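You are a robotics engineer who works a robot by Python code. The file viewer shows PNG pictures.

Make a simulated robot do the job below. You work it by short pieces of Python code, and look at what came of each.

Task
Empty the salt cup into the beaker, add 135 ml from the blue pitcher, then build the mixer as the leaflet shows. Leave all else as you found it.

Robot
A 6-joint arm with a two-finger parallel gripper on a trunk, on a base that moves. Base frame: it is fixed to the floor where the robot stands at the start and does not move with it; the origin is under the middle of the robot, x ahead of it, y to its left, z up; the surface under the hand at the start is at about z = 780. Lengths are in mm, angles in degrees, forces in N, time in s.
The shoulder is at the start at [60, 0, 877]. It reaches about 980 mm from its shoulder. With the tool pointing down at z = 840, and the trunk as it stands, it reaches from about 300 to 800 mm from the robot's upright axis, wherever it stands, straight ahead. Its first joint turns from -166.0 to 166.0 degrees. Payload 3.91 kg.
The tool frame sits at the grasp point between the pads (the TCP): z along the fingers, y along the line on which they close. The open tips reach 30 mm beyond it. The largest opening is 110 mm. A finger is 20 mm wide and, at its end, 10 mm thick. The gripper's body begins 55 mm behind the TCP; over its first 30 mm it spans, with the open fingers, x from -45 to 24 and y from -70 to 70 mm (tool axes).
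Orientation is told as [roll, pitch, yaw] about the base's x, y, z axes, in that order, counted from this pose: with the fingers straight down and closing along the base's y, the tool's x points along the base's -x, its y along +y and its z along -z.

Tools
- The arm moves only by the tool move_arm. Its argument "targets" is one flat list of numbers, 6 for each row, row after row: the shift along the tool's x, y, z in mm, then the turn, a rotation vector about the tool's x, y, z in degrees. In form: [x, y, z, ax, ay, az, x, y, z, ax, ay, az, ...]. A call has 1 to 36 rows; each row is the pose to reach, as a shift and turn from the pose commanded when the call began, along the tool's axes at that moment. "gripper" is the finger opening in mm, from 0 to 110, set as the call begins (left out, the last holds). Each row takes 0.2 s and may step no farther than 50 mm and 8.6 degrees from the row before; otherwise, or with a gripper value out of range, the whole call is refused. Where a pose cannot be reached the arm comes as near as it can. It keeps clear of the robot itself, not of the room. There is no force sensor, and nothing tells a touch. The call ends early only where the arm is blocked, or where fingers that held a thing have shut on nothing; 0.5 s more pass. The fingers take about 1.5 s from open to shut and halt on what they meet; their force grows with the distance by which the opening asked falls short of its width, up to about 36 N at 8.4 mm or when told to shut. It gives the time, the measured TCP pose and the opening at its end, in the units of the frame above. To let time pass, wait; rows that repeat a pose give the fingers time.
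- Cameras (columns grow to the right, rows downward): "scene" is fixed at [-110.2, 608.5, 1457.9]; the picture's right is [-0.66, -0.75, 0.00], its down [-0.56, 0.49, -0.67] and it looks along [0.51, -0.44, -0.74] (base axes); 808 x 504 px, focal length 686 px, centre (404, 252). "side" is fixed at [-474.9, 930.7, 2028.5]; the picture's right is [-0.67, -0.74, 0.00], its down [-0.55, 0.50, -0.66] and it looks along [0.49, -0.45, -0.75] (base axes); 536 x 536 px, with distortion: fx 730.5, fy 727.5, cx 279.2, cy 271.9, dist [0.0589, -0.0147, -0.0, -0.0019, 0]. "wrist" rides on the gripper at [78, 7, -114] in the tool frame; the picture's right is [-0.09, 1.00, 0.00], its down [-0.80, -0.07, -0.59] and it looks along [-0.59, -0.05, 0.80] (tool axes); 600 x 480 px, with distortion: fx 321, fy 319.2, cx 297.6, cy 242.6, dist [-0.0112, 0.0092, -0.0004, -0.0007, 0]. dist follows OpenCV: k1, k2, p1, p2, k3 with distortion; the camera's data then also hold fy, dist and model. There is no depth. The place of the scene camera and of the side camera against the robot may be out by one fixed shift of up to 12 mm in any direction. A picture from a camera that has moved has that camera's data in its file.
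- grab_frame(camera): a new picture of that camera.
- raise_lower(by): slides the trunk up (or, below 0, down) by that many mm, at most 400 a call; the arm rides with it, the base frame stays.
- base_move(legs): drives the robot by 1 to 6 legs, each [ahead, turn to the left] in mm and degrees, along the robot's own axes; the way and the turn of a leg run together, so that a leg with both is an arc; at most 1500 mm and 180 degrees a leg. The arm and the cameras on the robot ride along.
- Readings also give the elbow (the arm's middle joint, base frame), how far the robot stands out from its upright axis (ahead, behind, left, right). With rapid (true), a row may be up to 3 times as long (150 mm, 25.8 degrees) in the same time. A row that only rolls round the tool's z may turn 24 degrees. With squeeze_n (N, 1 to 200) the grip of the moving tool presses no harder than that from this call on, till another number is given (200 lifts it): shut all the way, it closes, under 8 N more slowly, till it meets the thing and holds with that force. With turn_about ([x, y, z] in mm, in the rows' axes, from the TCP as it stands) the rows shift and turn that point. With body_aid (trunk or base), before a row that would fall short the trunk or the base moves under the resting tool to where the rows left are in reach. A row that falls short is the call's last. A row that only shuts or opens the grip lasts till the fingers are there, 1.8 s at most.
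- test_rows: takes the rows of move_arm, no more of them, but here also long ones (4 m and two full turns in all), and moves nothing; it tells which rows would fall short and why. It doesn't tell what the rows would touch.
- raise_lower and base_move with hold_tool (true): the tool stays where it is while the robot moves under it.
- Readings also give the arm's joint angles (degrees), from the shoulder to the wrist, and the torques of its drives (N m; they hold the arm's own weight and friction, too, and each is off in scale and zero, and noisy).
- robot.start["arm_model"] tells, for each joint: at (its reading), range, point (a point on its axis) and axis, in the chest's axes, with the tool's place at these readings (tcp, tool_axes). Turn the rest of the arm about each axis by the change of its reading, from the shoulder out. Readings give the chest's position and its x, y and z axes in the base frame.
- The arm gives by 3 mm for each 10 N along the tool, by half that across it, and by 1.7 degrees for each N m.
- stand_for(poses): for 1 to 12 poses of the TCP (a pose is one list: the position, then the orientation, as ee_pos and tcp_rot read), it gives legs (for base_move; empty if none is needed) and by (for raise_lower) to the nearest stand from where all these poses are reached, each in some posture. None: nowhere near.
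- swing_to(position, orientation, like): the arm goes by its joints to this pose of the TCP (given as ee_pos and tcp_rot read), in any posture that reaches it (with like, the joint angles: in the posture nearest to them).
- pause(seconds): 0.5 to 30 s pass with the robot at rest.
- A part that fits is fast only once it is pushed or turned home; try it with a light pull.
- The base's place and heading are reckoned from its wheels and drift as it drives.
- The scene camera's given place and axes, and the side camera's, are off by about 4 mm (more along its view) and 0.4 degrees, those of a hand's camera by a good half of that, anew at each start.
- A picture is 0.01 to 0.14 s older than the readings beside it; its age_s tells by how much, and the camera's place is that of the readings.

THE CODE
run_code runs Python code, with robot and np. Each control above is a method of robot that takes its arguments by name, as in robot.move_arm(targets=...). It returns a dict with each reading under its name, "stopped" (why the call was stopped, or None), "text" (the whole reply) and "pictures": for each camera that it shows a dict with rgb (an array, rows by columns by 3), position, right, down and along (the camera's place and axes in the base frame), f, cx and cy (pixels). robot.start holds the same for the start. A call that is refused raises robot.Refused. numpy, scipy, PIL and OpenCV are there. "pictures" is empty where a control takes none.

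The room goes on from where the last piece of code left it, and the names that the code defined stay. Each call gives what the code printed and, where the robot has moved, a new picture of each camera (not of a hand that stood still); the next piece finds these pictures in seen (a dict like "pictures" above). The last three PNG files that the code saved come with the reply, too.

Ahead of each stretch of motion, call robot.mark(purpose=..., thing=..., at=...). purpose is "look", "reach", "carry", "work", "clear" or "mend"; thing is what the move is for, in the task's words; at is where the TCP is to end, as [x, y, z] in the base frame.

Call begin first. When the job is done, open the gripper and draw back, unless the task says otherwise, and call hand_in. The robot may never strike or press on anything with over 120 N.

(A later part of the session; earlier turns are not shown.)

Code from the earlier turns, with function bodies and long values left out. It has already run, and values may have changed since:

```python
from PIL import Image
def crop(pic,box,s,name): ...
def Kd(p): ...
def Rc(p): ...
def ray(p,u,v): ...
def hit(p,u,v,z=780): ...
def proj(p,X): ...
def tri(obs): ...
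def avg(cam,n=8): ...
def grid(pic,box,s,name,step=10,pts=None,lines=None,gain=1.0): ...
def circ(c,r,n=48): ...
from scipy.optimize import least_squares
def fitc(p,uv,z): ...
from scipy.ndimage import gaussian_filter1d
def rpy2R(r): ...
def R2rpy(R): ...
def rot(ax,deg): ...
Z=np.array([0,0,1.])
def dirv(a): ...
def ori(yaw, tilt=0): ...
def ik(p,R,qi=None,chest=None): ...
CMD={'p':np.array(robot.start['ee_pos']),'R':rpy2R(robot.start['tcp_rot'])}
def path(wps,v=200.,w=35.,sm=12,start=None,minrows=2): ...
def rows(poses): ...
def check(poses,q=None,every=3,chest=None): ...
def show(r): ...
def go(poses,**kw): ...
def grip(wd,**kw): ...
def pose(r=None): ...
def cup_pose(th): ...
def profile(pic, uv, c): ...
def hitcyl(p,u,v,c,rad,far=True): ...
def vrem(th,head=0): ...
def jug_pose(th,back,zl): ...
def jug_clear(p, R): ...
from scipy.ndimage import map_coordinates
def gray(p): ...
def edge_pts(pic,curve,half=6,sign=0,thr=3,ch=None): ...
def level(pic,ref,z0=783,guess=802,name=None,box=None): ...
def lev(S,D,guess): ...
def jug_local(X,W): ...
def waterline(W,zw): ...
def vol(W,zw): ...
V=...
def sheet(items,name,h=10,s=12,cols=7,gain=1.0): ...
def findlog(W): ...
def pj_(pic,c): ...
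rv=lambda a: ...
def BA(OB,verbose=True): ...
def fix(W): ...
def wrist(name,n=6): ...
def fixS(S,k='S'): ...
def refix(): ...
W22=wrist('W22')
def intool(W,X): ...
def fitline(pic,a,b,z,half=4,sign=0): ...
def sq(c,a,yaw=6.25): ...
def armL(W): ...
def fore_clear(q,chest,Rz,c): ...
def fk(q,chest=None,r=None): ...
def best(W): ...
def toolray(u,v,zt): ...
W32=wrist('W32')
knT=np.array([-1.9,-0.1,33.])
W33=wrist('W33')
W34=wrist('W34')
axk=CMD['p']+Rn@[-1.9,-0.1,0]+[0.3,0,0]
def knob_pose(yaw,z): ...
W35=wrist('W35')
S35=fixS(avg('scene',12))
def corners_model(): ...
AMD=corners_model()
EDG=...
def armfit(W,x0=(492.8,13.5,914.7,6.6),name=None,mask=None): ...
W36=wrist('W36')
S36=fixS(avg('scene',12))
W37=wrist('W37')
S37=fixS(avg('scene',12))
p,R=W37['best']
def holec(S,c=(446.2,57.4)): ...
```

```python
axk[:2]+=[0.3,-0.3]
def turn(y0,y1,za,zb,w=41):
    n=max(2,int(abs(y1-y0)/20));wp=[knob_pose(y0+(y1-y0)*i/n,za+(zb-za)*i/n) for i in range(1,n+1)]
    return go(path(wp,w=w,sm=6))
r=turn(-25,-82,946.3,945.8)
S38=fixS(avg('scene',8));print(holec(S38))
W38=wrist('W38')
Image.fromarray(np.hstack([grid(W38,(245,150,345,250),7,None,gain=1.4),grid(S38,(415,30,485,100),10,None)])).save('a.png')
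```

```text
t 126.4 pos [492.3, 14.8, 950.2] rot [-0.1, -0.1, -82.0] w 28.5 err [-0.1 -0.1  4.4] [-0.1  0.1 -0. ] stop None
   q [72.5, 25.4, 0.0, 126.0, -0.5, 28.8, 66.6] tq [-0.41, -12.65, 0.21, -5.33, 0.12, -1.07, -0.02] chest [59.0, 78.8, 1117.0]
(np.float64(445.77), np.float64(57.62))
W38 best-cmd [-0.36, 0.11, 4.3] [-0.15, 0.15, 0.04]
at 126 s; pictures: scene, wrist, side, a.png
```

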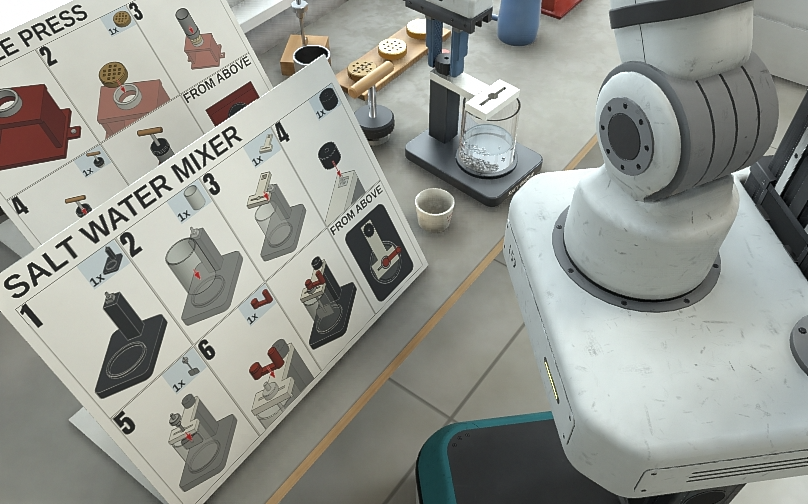

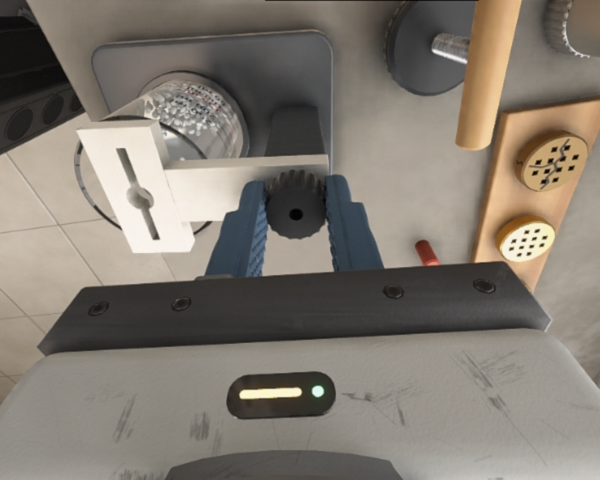

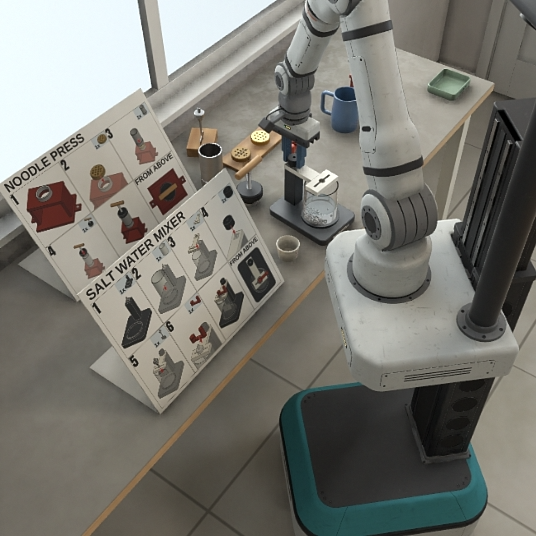

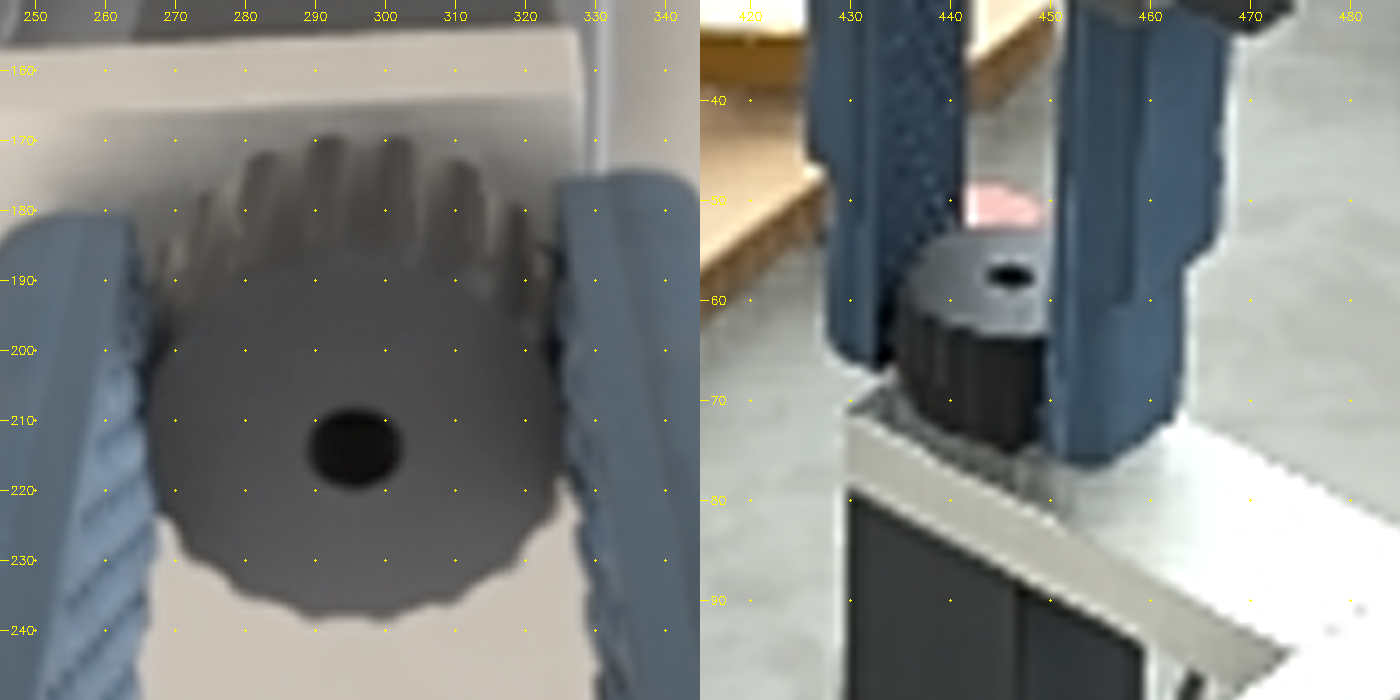

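```python
r=turn(-82,-183,945.8,945.6)
S39=fixS(avg('scene',16));print(holec(S39))
W39=wrist('W39')
def knob_edges(S,cols=(444,449)):
    G=gray(S)[:,cols[0]:cols[1]].mean(1);s=np.arange(48,84,.02);pr=map_coordinates(G,[s],order=3);d=gaussian_filter1d(pr,25,order=1)
    return G[50:82].round().astype(int).tolist()
for S_ in(S35,S37,S38,S39): print(knob_edges(S_,(445,448)))
Image.fromarray(np.hstack([grid(W39,(245,150,345,250),7,None,gain=1.4),grid(S39,(415,30,485,100),10,None)])).save('a.png')
```

```text
t 129.7 pos [494.5, 13.5, 950.5] rot [0.0, -0.1, 177.4] w 28.5 err [-0.   0.7  4.9] [0.  0.1 0.4] stop None
   q [72.8, 25.5, 0.0, 125.7, 0.0, 28.9, 166.6] tq [1.11, -13.09, 0.34, -6.18, -0.17, -0.85, -0.02] chest [59.2, 79.1, 1116.9]
(np.float64(445.97), np.float64(57.69))
W39 best-cmd [-0.71, 0.43, 4.26] [0.01, 0.08, 0.37]
[218, 216, 203, 163, 166, 172, 181, 39, 29, 153, 172, 164, 168, 167, 51, 39, 45, 44, 43, 42, 42, 39, 39, 37, 31, 51, 119, 127, 121, 129, 168, 173]
[218, 216, 203, 162, 166, 172, 181, 39, 33, 162, 170, 163, 168, 168, 49, 38, 44, 43, 42, 42, 41, 40, 39, 37, 33, 50, 118, 124, 119, 129, 168, 173]
[218, 217, 205, 141, 147, 153, 163, 38, 20, 125, 149, 140, 144, 141, 42, 28, 33, 33, 33, 33, 33, 32, 33, 31, 28, 42, 93, 98, 94, 111, 175, 188]
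[218, 215, 212, 151, 157, 161, 176, 60, 12, 90, 159, 143, 145, 164, 48, 27, 31, 32, 32, 33, 35, 35, 35, 36, 28, 53, 126, 129, 126, 133, 159, 162]
at 130 s; pictures: scene, wrist, side, a.png
```

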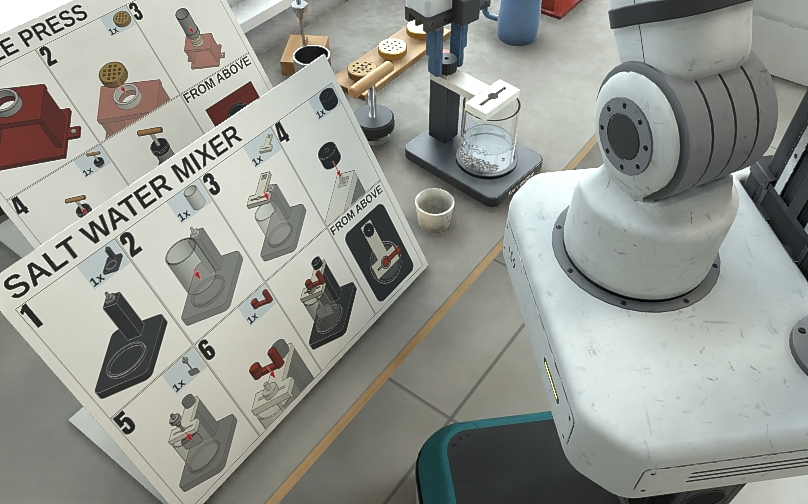

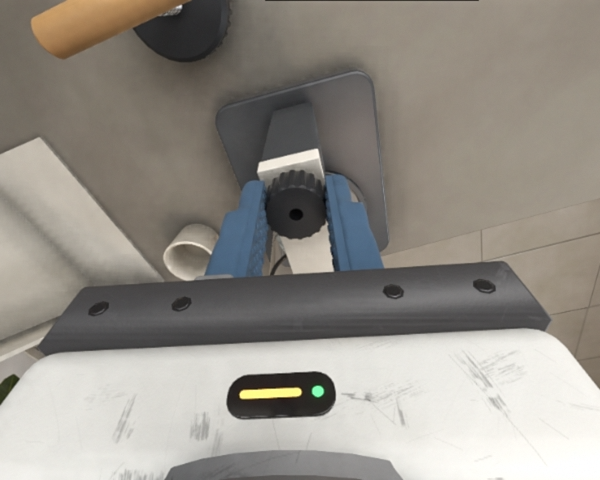

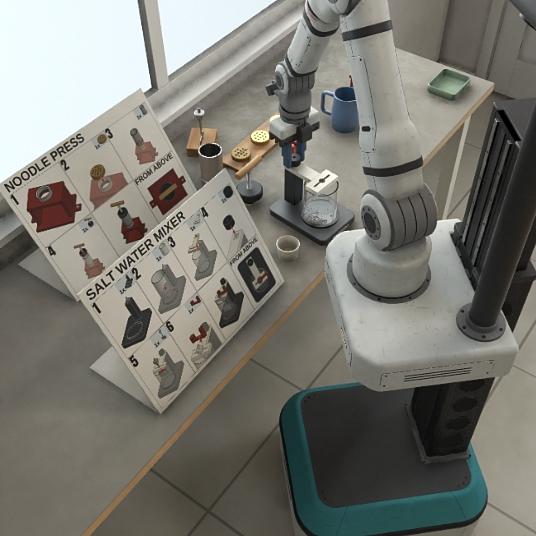

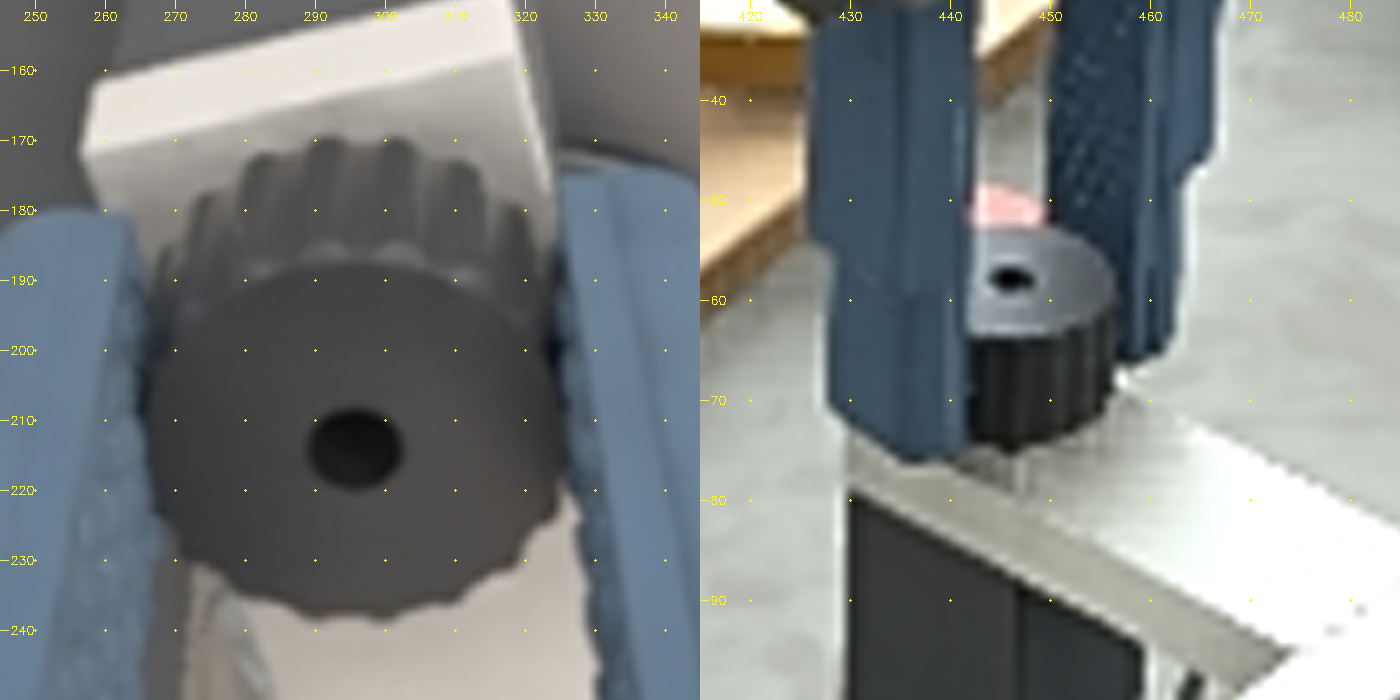

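```python
def roll(total,shift=(0,0,0),lead=0,step=23,test=False,**kw):
    """first 'lead' rows only shift (base frame); then pure roll, + = clockwise from above"""
    p,R=CMD['p'],CMD['R'];s=R.T@np.array(shift,float);T=[]
    for i in range(lead): T+=[*(s*min(1,(i+1)/lead)),0,0,0]
    n=max(2,int(np.ceil(abs(total)/step))+1);w=np.ones(n);w[0]=w[-1]=.5;a=np.cumsum(w)/w.sum()*total
    for x in a: T+=[*s,0,0,x]
    T=[float(x) for x in T]
    if test: return robot.test_rows(targets=T)['text']
    r=robot.move_arm(targets=T,**kw);CMD['p']=p+shift;CMD['R']=R@rot(Z,total);show(r)
    if r['stopped']: print(r['text'])
    return r
sh=np.r_[axk[:2]+[-0.3,-0.2],948.9]-CMD['p'];print(sh)
tx=roll(-330,sh,lead=3,test=True);print(tx)
```

```text
[-2.2 -0.   3.3]
every row is in reach
at 130 s; pictures: scene, wrist, side
```

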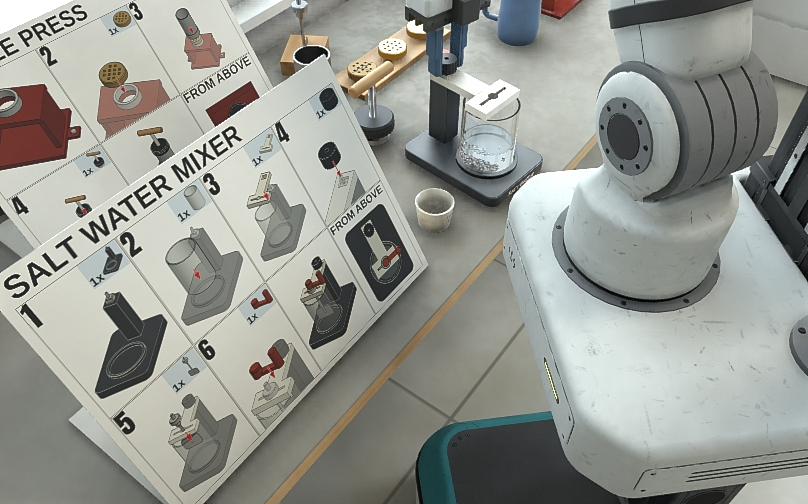

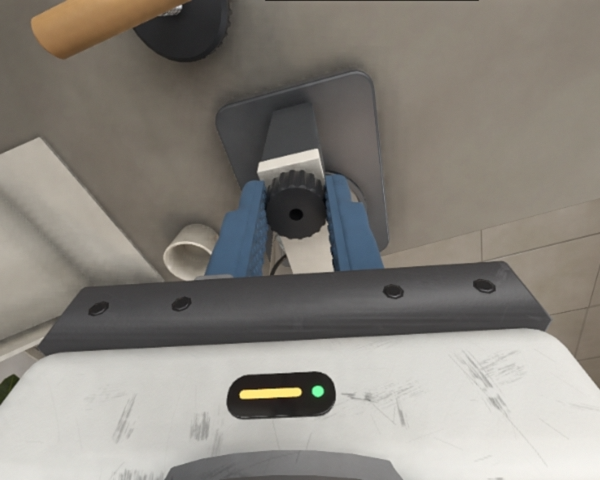

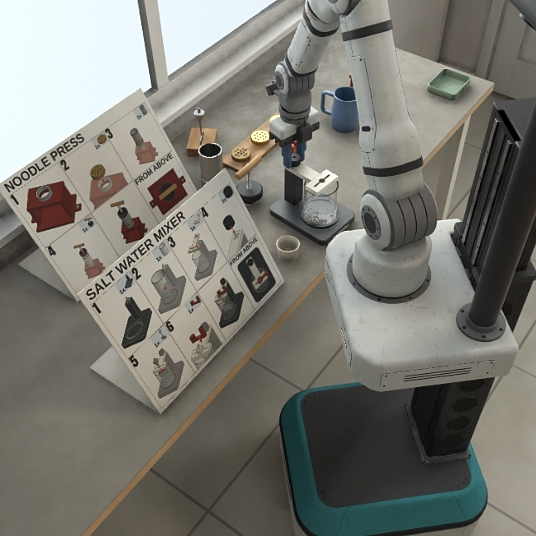

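```python
r=roll(-330,sh,lead=3,gripper=42)
S40=fixS(avg('scene',16));print(holec(S40),knob_edges(S40,(445,448)))
W40=wrist('W40')
Image.fromarray(np.hstack([grid(W40,(245,150,345,250),7,None,gain=1.4),grid(S40,(415,30,485,100),10,None)])).save('a.png')
```

```text
t 134.0 pos [492.9, 11.9, 950.9] rot [0.3, 0.2, 147.2] w 42.6 err [ 0.6 -0.9  2. ] [-0.4 -0.   0.2] stop None
   q [72.8, 25.1, 0.0, 126.0, -0.5, 28.7, -162.7] tq [-0.27, -14.61, 0.18, -5.37, -0.11, -0.09, -0.02] chest [59.8, 78.1, 1115.9]
(np.float64(446.07), np.float64(57.83)) [219, 215, 213, 162, 167, 170, 192, 61, 17, 116, 179, 168, 169, 191, 60, 37, 42, 42, 42, 43, 44, 43, 42, 42, 34, 55, 129, 131, 127, 137, 169, 171]
W40 best-cmd [0.57, -0.81, 1.99] [-0.32, -0.07, 0.14]
at 134 s; pictures: scene, wrist, side, a.png
```

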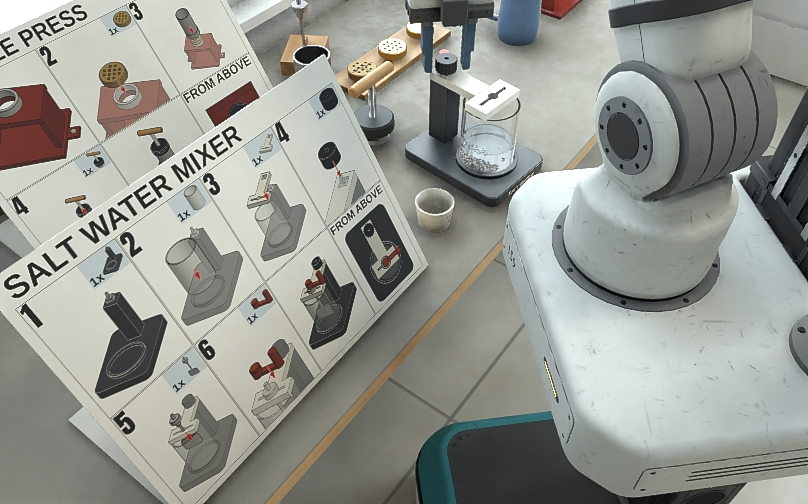

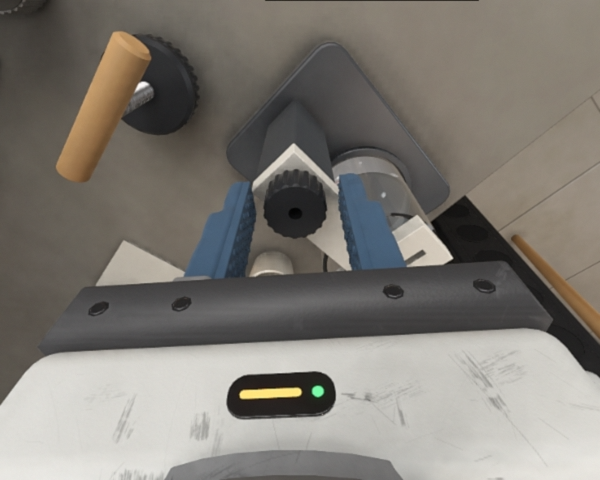

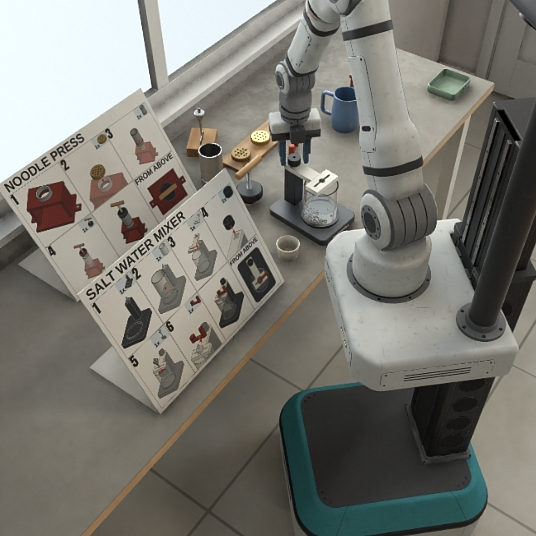

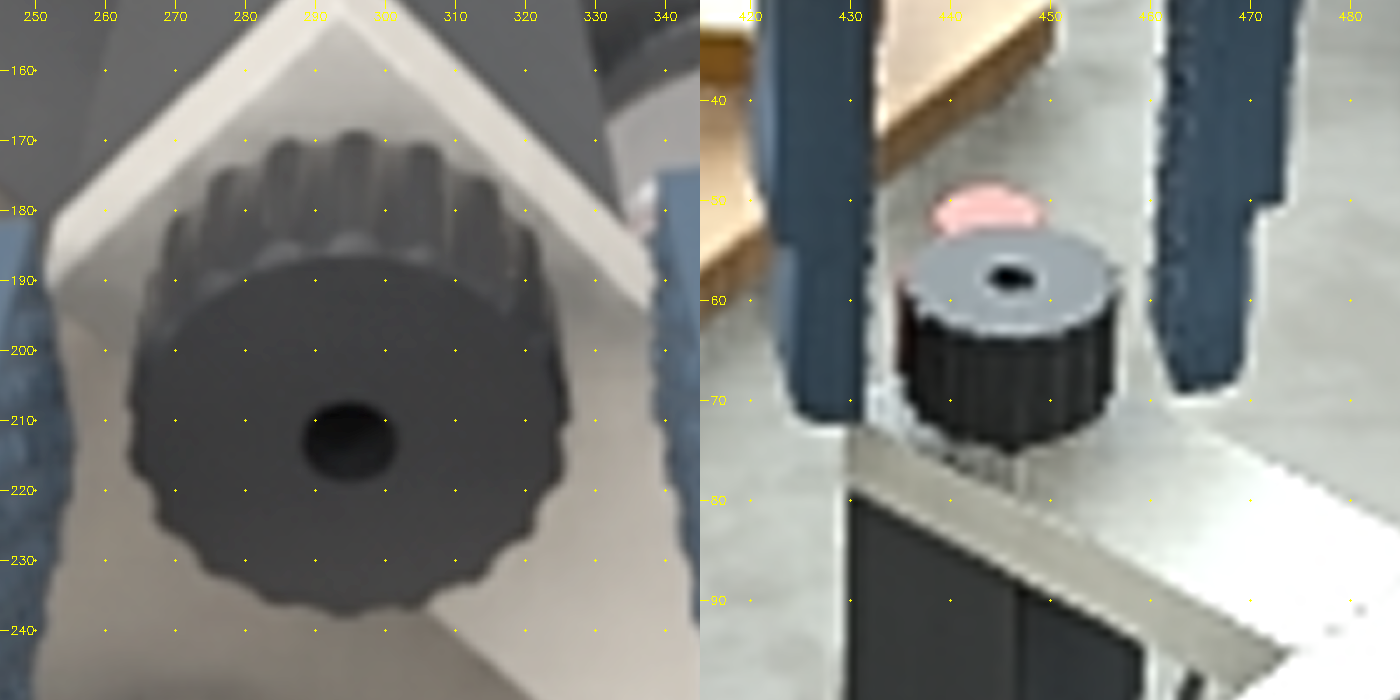

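```python
def kstate(tag):
    S=fixS(avg('scene',16));W=wrist(tag);print(holec(S,(446,KV[0])),knob_edges(S,(445,448)));KV[0]=holec(S,(446,KV[0]))[1];V['S'+tag]=S
    Image.fromarray(np.hstack([grid(W,(245,150,345,250),7,None,gain=1.4),grid(S,(415,30,485,100),10,None)])).save('a.png')
KV=[57.8]
r=go([(CMD['p']+[-0.6,0.9,-0.5],CMD['R'])]*4,gripper=0)
r=roll(328,(0,0,-1.8),lead=1,step=20)
kstate('W41')
```

```text
t 134.9 pos [492.2, 13.5, 951.7] rot [0.2, 0.3, 147.3] w 28.4 err [ 0.5 -0.2  3.3] [-0.3 -0.1  0.3] stop None
   q [72.7, 25.1, 0.0, 126.2, -0.5, 28.5, -162.8] tq [-0.02, -14.61, 0.36, -4.17, 0.0, 0.23, -0.06] chest [60.0, 78.1, 1115.9]
t 139.1 pos [492.1, 14.1, 950.0] rot [-0.1, 0.2, 179.4] w 28.3 err [0.4 0.4 3.4] [ 0.1 -0.2  0.4] stop None
   q [72.8, 25.3, 0.0, 126.0, 0.0, 28.6, 164.6] tq [1.06, -12.95, 0.27, -3.27, -0.49, 0.28, 0.04] chest [59.6, 78.2, 1116.0]
W41 best-cmd [0.86, -0.33, 3.1] [0.03, -0.15, 0.37]
(np.float64(444.84), np.float64(58.31)) [219, 216, 220, 181, 151, 155, 161, 148, 29, 31, 146, 147, 141, 149, 122, 34, 29, 32, 32, 33, 32, 31, 30, 29, 23, 46, 136, 136, 135, 135, 155, 161]
at 139 s; pictures: scene, wrist, side, a.png
```

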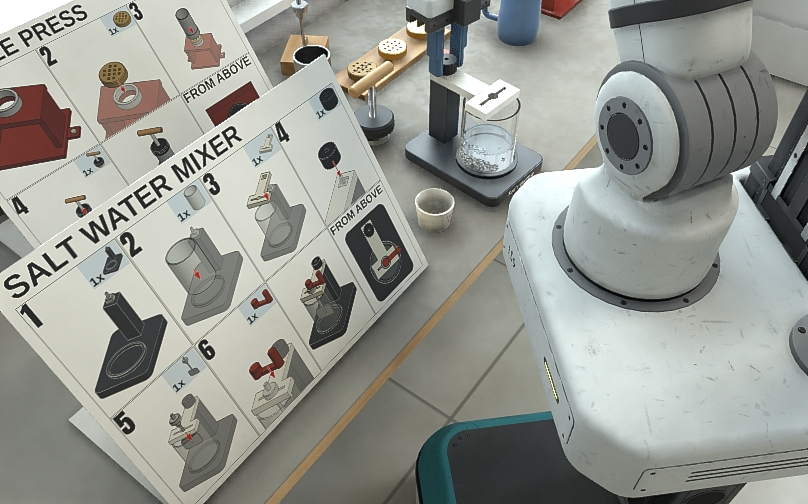

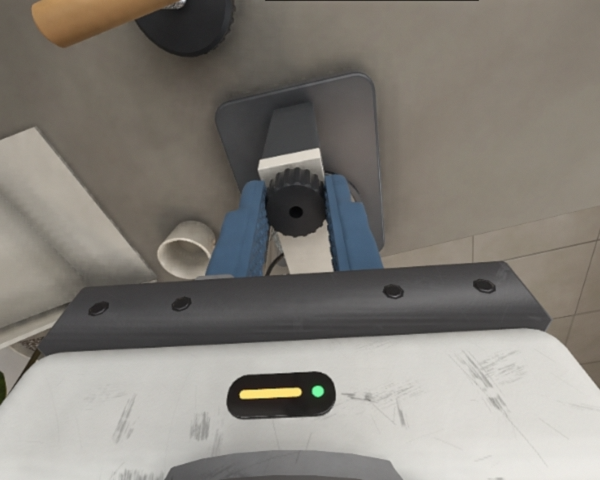

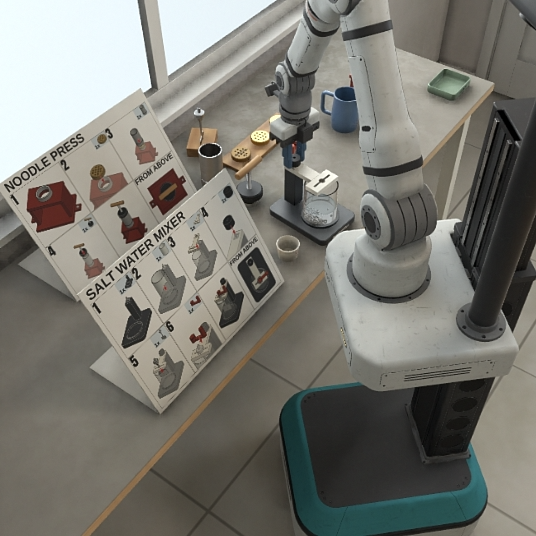

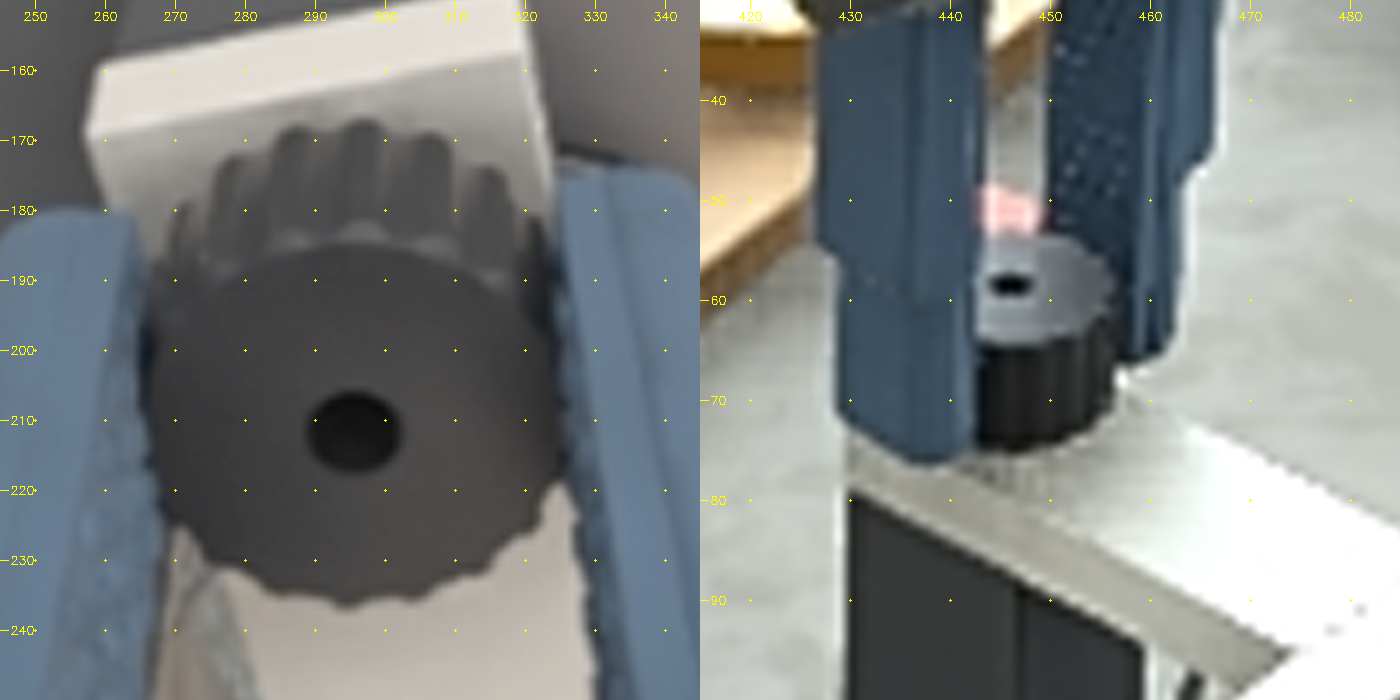

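```python
def stroke(tag,deg=328,sq=18,dz=-1.0):
    r=roll(-328,lead=3,gripper=42)
    if r['stopped']: return r
    r=grip(0,squeeze_n=sq)
    Wb=wrist(tag+'b',2)
    r=roll(deg,(0,0,dz),lead=1,step=20)
    kstate(tag)
    Image.fromarray(np.hstack([grid(W,(255,155,335,245),6,None,gain=1.5) for W in(Wb,V[tag])])).save('b.png')
    return r
r=stroke('W42',dz=-1.0)
```

```text
t 143.8 pos [490.8, 12.9, 948.5] rot [0.1, 0.0, 147.4] w 42.3 err [-0.9 -0.8  1.9] [-0.1  0.1  0.4] stop None
   q [72.9, 25.5, 0.0, 126.1, 0.0, 28.4, -163.6] tq [-0.27, -15.18, 0.46, -5.1, -0.01, 0.02, -0.02] chest [59.9, 78.0, 1115.9]
t 145.1 pos [491.1, 13.2, 948.2] rot [0.0, 0.0, 147.3] w 27.1 err [-0.6 -0.5  1.6] [0.  0.  0.3] stop None
   q [72.9, 25.5, 0.0, 126.1, 0.1, 28.4, -163.4] tq [1.48, -16.03, 0.49, -4.94, -0.32, 0.02, -0.02] chest [60.0, 78.3, 1115.9]
W42b best-cmd [0.1, -0.9, 1.06] [0.02, 0.0, 0.23]
t 149.3 pos [492.9, 13.4, 947.8] rot [0.0, 0.0, 179.3] w 27.1 err [ 1.2 -0.3  2.2] [0.  0.  0.3] stop None
   q [72.9, 25.6, 0.0, 126.1, 0.3, 28.2, 164.4] tq [1.36, -15.46, 0.72, -5.25, -0.23, 0.22, -0.03] chest [60.1, 78.3, 1115.9]
W42 best-cmd [1.18, -0.79, 1.88] [0.05, -0.06, 0.24]
(np.float64(445.47), np.float64(58.81)) [214, 210, 211, 219, 141, 145, 149, 160, 76, 11, 69, 146, 131, 131, 142, 69, 27, 31, 32, 31, 31, 31, 30, 30, 26, 31, 130, 132, 130, 135, 147, 154]
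at 149 s; pictures: scene, wrist, side, a.png, b.png
```

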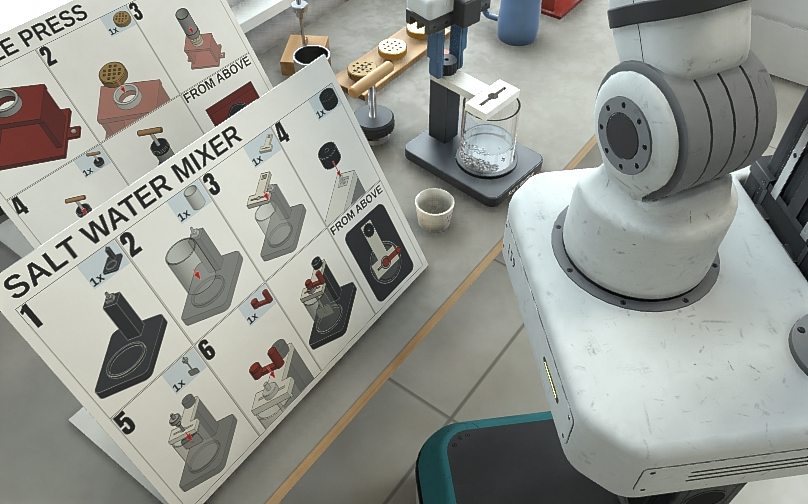

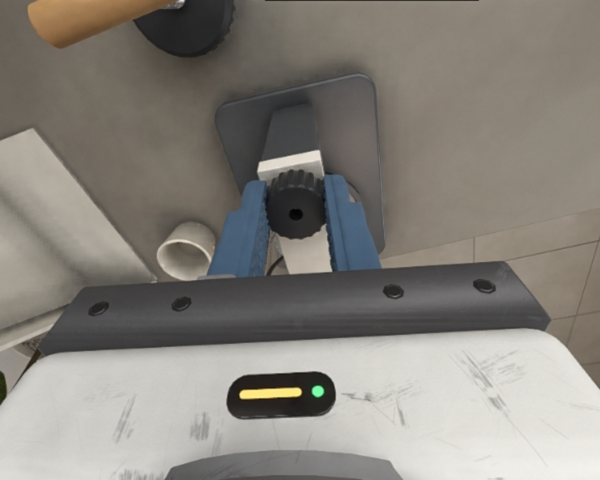

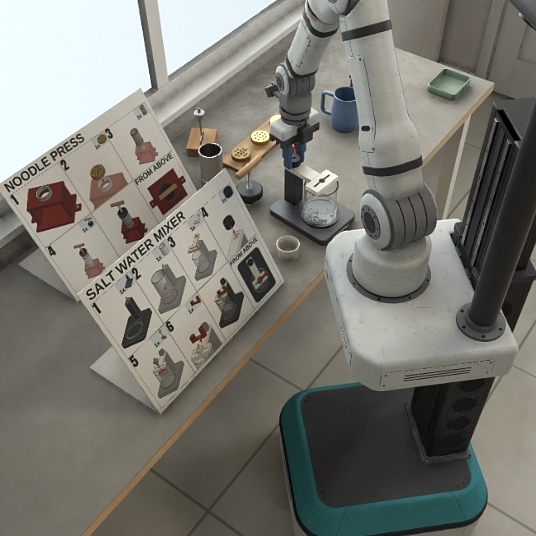

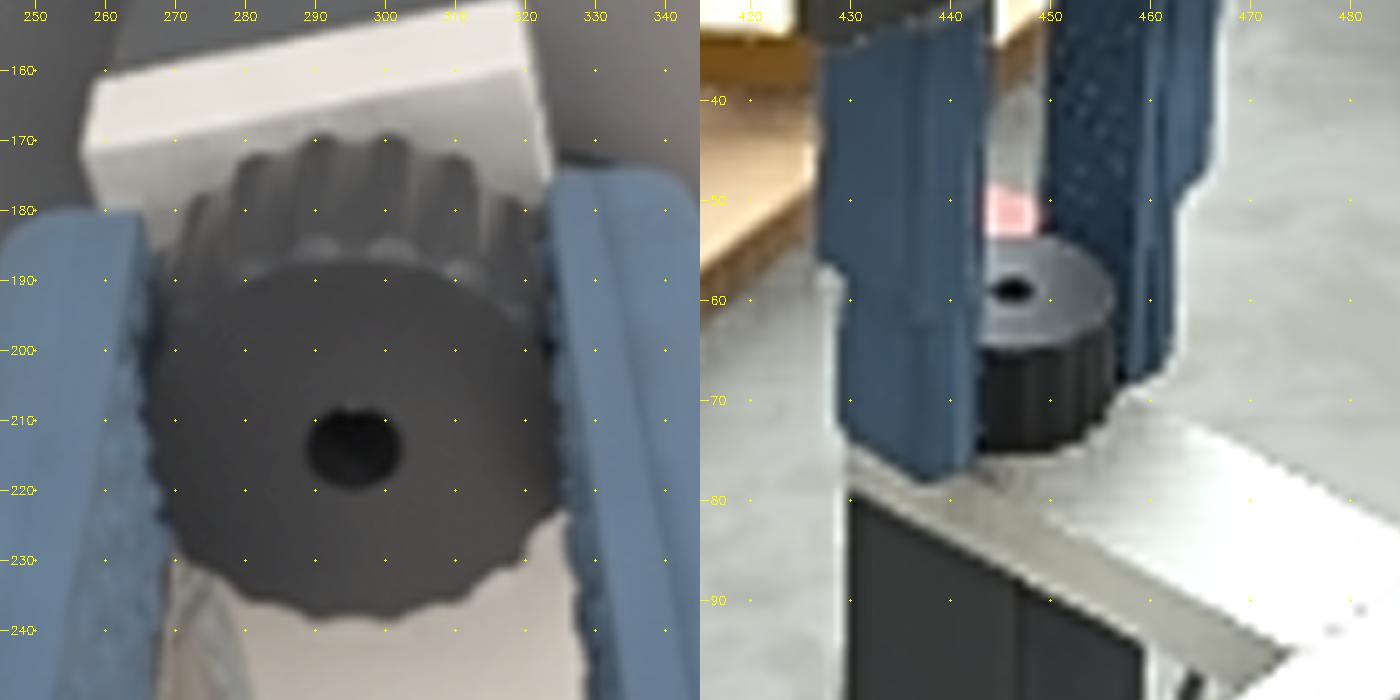

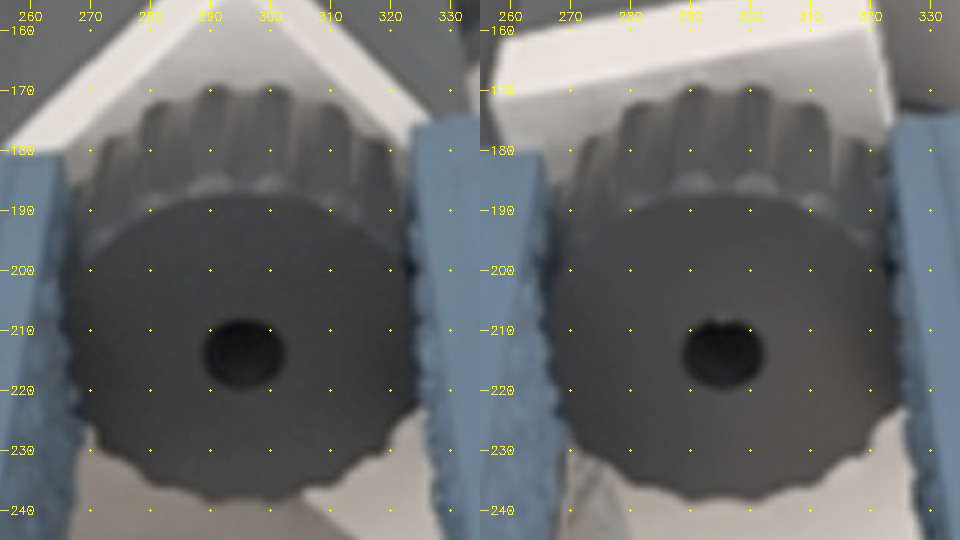

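```python
def stroke(tag,deg=328,sq=18,dz=-1.2,back=328):
    r=roll(-back,(-0.2,0.3,1.0) if tag=='W43' else (0,0,1.0),lead=3,gripper=42)
    if r['stopped']: return r
    r=grip(0,squeeze_n=sq)
    Wb=wrist(tag+'b',2)
    r=roll(deg,(0,0,dz),lead=1,step=20)
    kstate(tag)
    Image.fromarray(np.hstack([grid(W,(255,155,335,245),6,None,gain=1.5) for W in(Wb,V[tag])])).save('b.png')
    return r
r=stroke('W43')
```

```text
t 154.0 pos [491.1, 13.7, 948.9] rot [0.1, 0.2, 147.3] w 42.0 err [-0.4 -0.3  2.3] [-0.2 -0.1  0.3] stop None
   q [72.8, 25.4, 0.0, 126.3, -0.3, 28.2, -163.1] tq [0.32, -15.17, 0.38, -5.25, -0.02, 0.03, 0.07] chest [60.0, 78.1, 1115.9]
t 155.1 pos [491.4, 13.8, 948.7] rot [0.1, 0.2, 147.4] w 28.7 err [-0.1 -0.2  2.1] [-0.2 -0.1  0.4] stop None
   q [72.8, 25.4, 0.0, 126.2, -0.2, 28.2, -163.3] tq [1.09, -14.74, 0.09, -4.42, -0.44, 0.14, -0.01] chest [60.0, 78.4, 1115.9]
W43b best-cmd [0.68, -0.88, 1.17] [-0.18, -0.13, 0.41]
t 159.3 pos [492.9, 14.5, 947.6] rot [0.0, -0.2, 179.2] w 28.7 err [1.4 0.5 2.2] [0.  0.2 0.2] stop None
   q [72.8, 25.6, 0.0, 126.1, -0.1, 28.4, 164.7] tq [1.45, -14.33, 0.59, -4.67, -0.41, 0.28, 0.05] chest [60.0, 78.4, 1115.9]
W43 best-cmd [1.04, -0.36, 1.79] [-0.02, 0.16, 0.27]
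(np.float64(444.98), np.float64(59.38)) [214, 210, 210, 216, 182, 152, 154, 159, 157, 33, 29, 148, 147, 139, 143, 142, 42, 32, 36, 36, 35, 34, 33, 32, 31, 23, 54, 167, 151, 149, 152, 152]
at 159 s; pictures: scene, wrist, side, a.png, b.png
```

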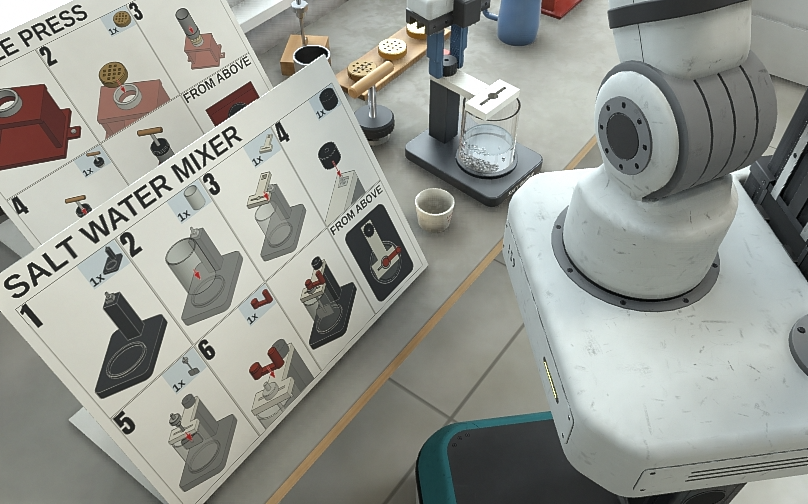

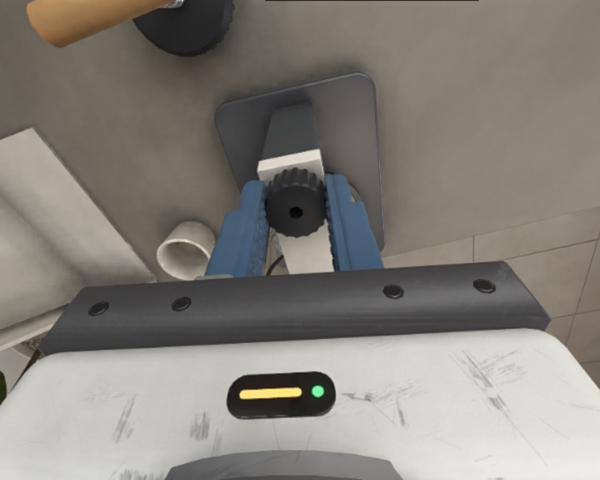

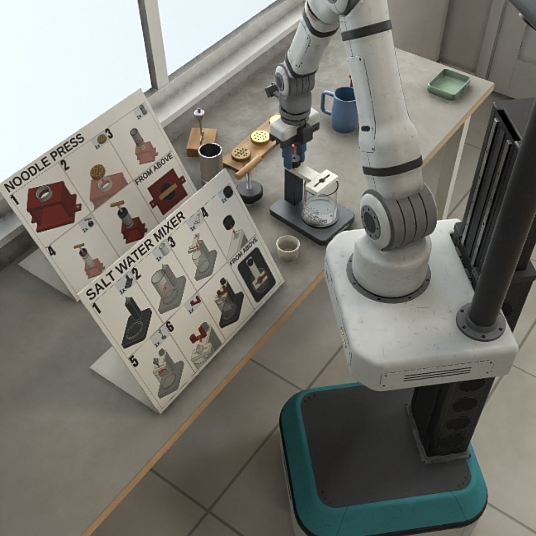

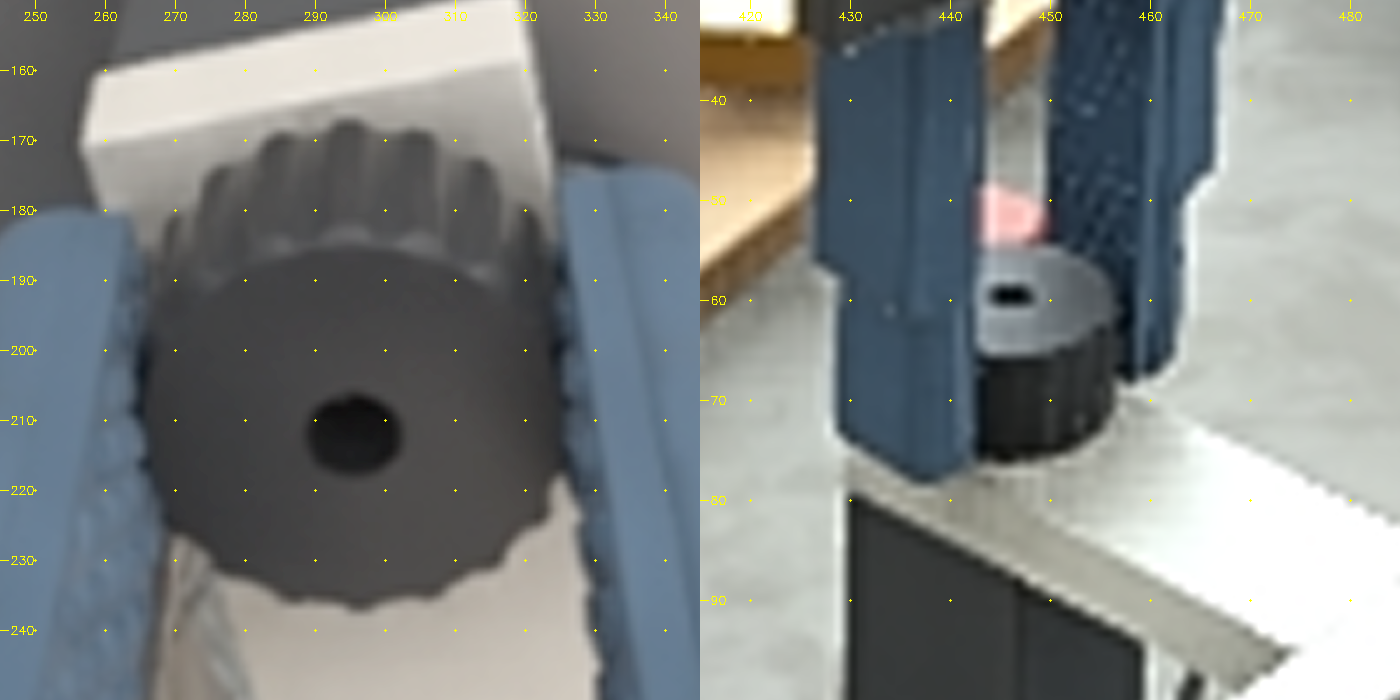

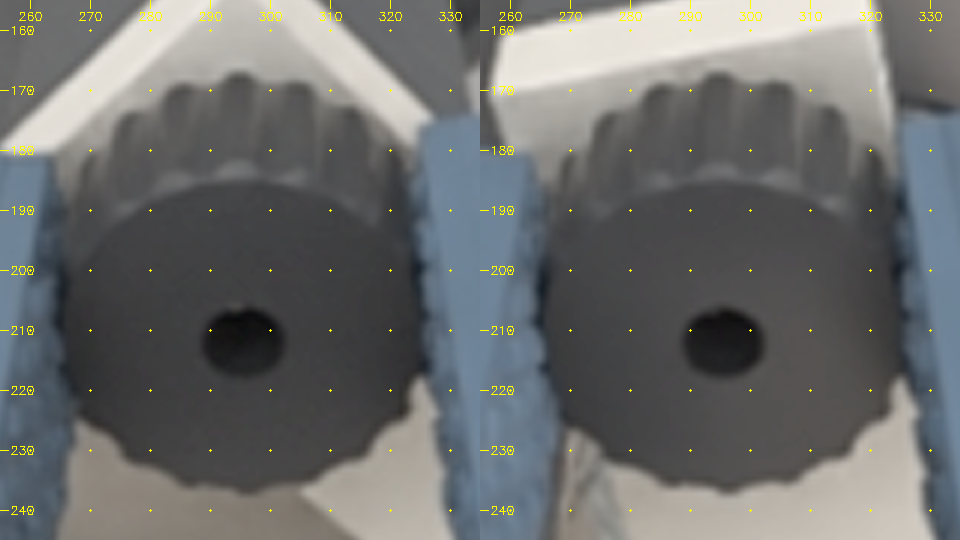

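```python
def stroke2(tag,parts=(110,110,108),sq=18):
    r=roll(-328,(0,0,1.0),lead=3,gripper=42)
    if r['stopped']: return r
    r=grip(0,squeeze_n=sq);Wb=wrist(tag+'b',2)
    for i,d in enumerate(parts):
        r=roll(d,(0,0,-1.0) if i==0 else (0,0,0),lead=1 if i==0 else 0,step=19)
        if abs(r['joint torques'][6])>0.14 or r['stopped']: break
    kstate(tag)
    Image.fromarray(np.hstack([grid(W,(255,155,335,245),6,None,gain=1.5) for W in(Wb,V[tag])])).save('b.png')
    return r
r=stroke2('W44')
```

```text
t 163.7 pos [492.8, 14.4, 948.1] rot [0.1, 0.1, 147.3] w 41.7 err [1.3 0.4 1.7] [-0.1 -0.   0.3] stop None
   q [72.8, 25.5, 0.0, 126.2, -0.2, 28.2, -163.2] tq [-0.37, -14.38, 0.57, -4.67, 0.07, -0.14, 0.07] chest [59.8, 78.0, 1115.9]
t 164.7 pos [492.8, 14.5, 947.7] rot [0.1, 0.1, 147.3] w 29.2 err [1.3 0.5 1.3] [-0.1 -0.   0.3] stop None
   q [72.8, 25.6, 0.0, 126.2, -0.1, 28.1, -163.2] tq [-0.16, -14.55, 0.42, -5.31, -0.01, -0.08, -0.02] chest [59.8, 78.1, 1115.9]
W44b best-cmd [0.7, -0.48, 0.82] [-0.11, -0.06, 0.27]
t 167.1 pos [492.6, 14.5, 947.4] rot [0.0, 0.1, 37.2] w 29.2 err [1.1 0.5 2. ] [-0.1  0.1  0.2] stop None
   q [72.8, 25.6, 0.0, 126.1, -0.2, 28.3, -53.2] tq [-0.41, -16.09, 0.27, -5.63, -0.1, -0.21, -0.09] chest [59.9, 78.1, 1115.9]
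t 168.9 pos [492.6, 14.7, 947.1] rot [-0.2, 0.0, -72.7] w 29.2 err [1.1 0.7 1.7] [-0.1  0.2  0.3] stop None
   q [72.7, 25.7, 0.0, 126.1, -0.1, 28.3, 56.8] tq [-0.04, -15.89, 0.36, -5.72, 0.17, -0.32, 0.03] chest [59.9, 78.1, 1115.9]
t 170.6 pos [492.8, 13.9, 947.3] rot [0.1, 0.0, 179.6] w 29.1 err [ 1.3 -0.1  1.9] [-0.1  0.   0.6] stop None
   q [72.7, 25.6, 0.0, 126.1, -0.3, 28.3, 164.7] tq [-0.12, -15.39, 0.46, -5.22, 0.18, -0.11, 0.15] chest [60.0, 78.1, 1115.8]
W44 best-cmd [1.6, -0.51, 2.02] [-0.12, 0.03, 0.61]
(np.float64(444.97), np.float64(59.62)) [215, 210, 210, 215, 191, 149, 152, 155, 169, 58, 10, 89, 150, 135, 137, 154, 44, 30, 35, 35, 35, 35, 34, 32, 31, 25, 36, 158, 152, 141, 152, 153]
at 171 s; pictures: scene, wrist, side, a.png, b.png
```

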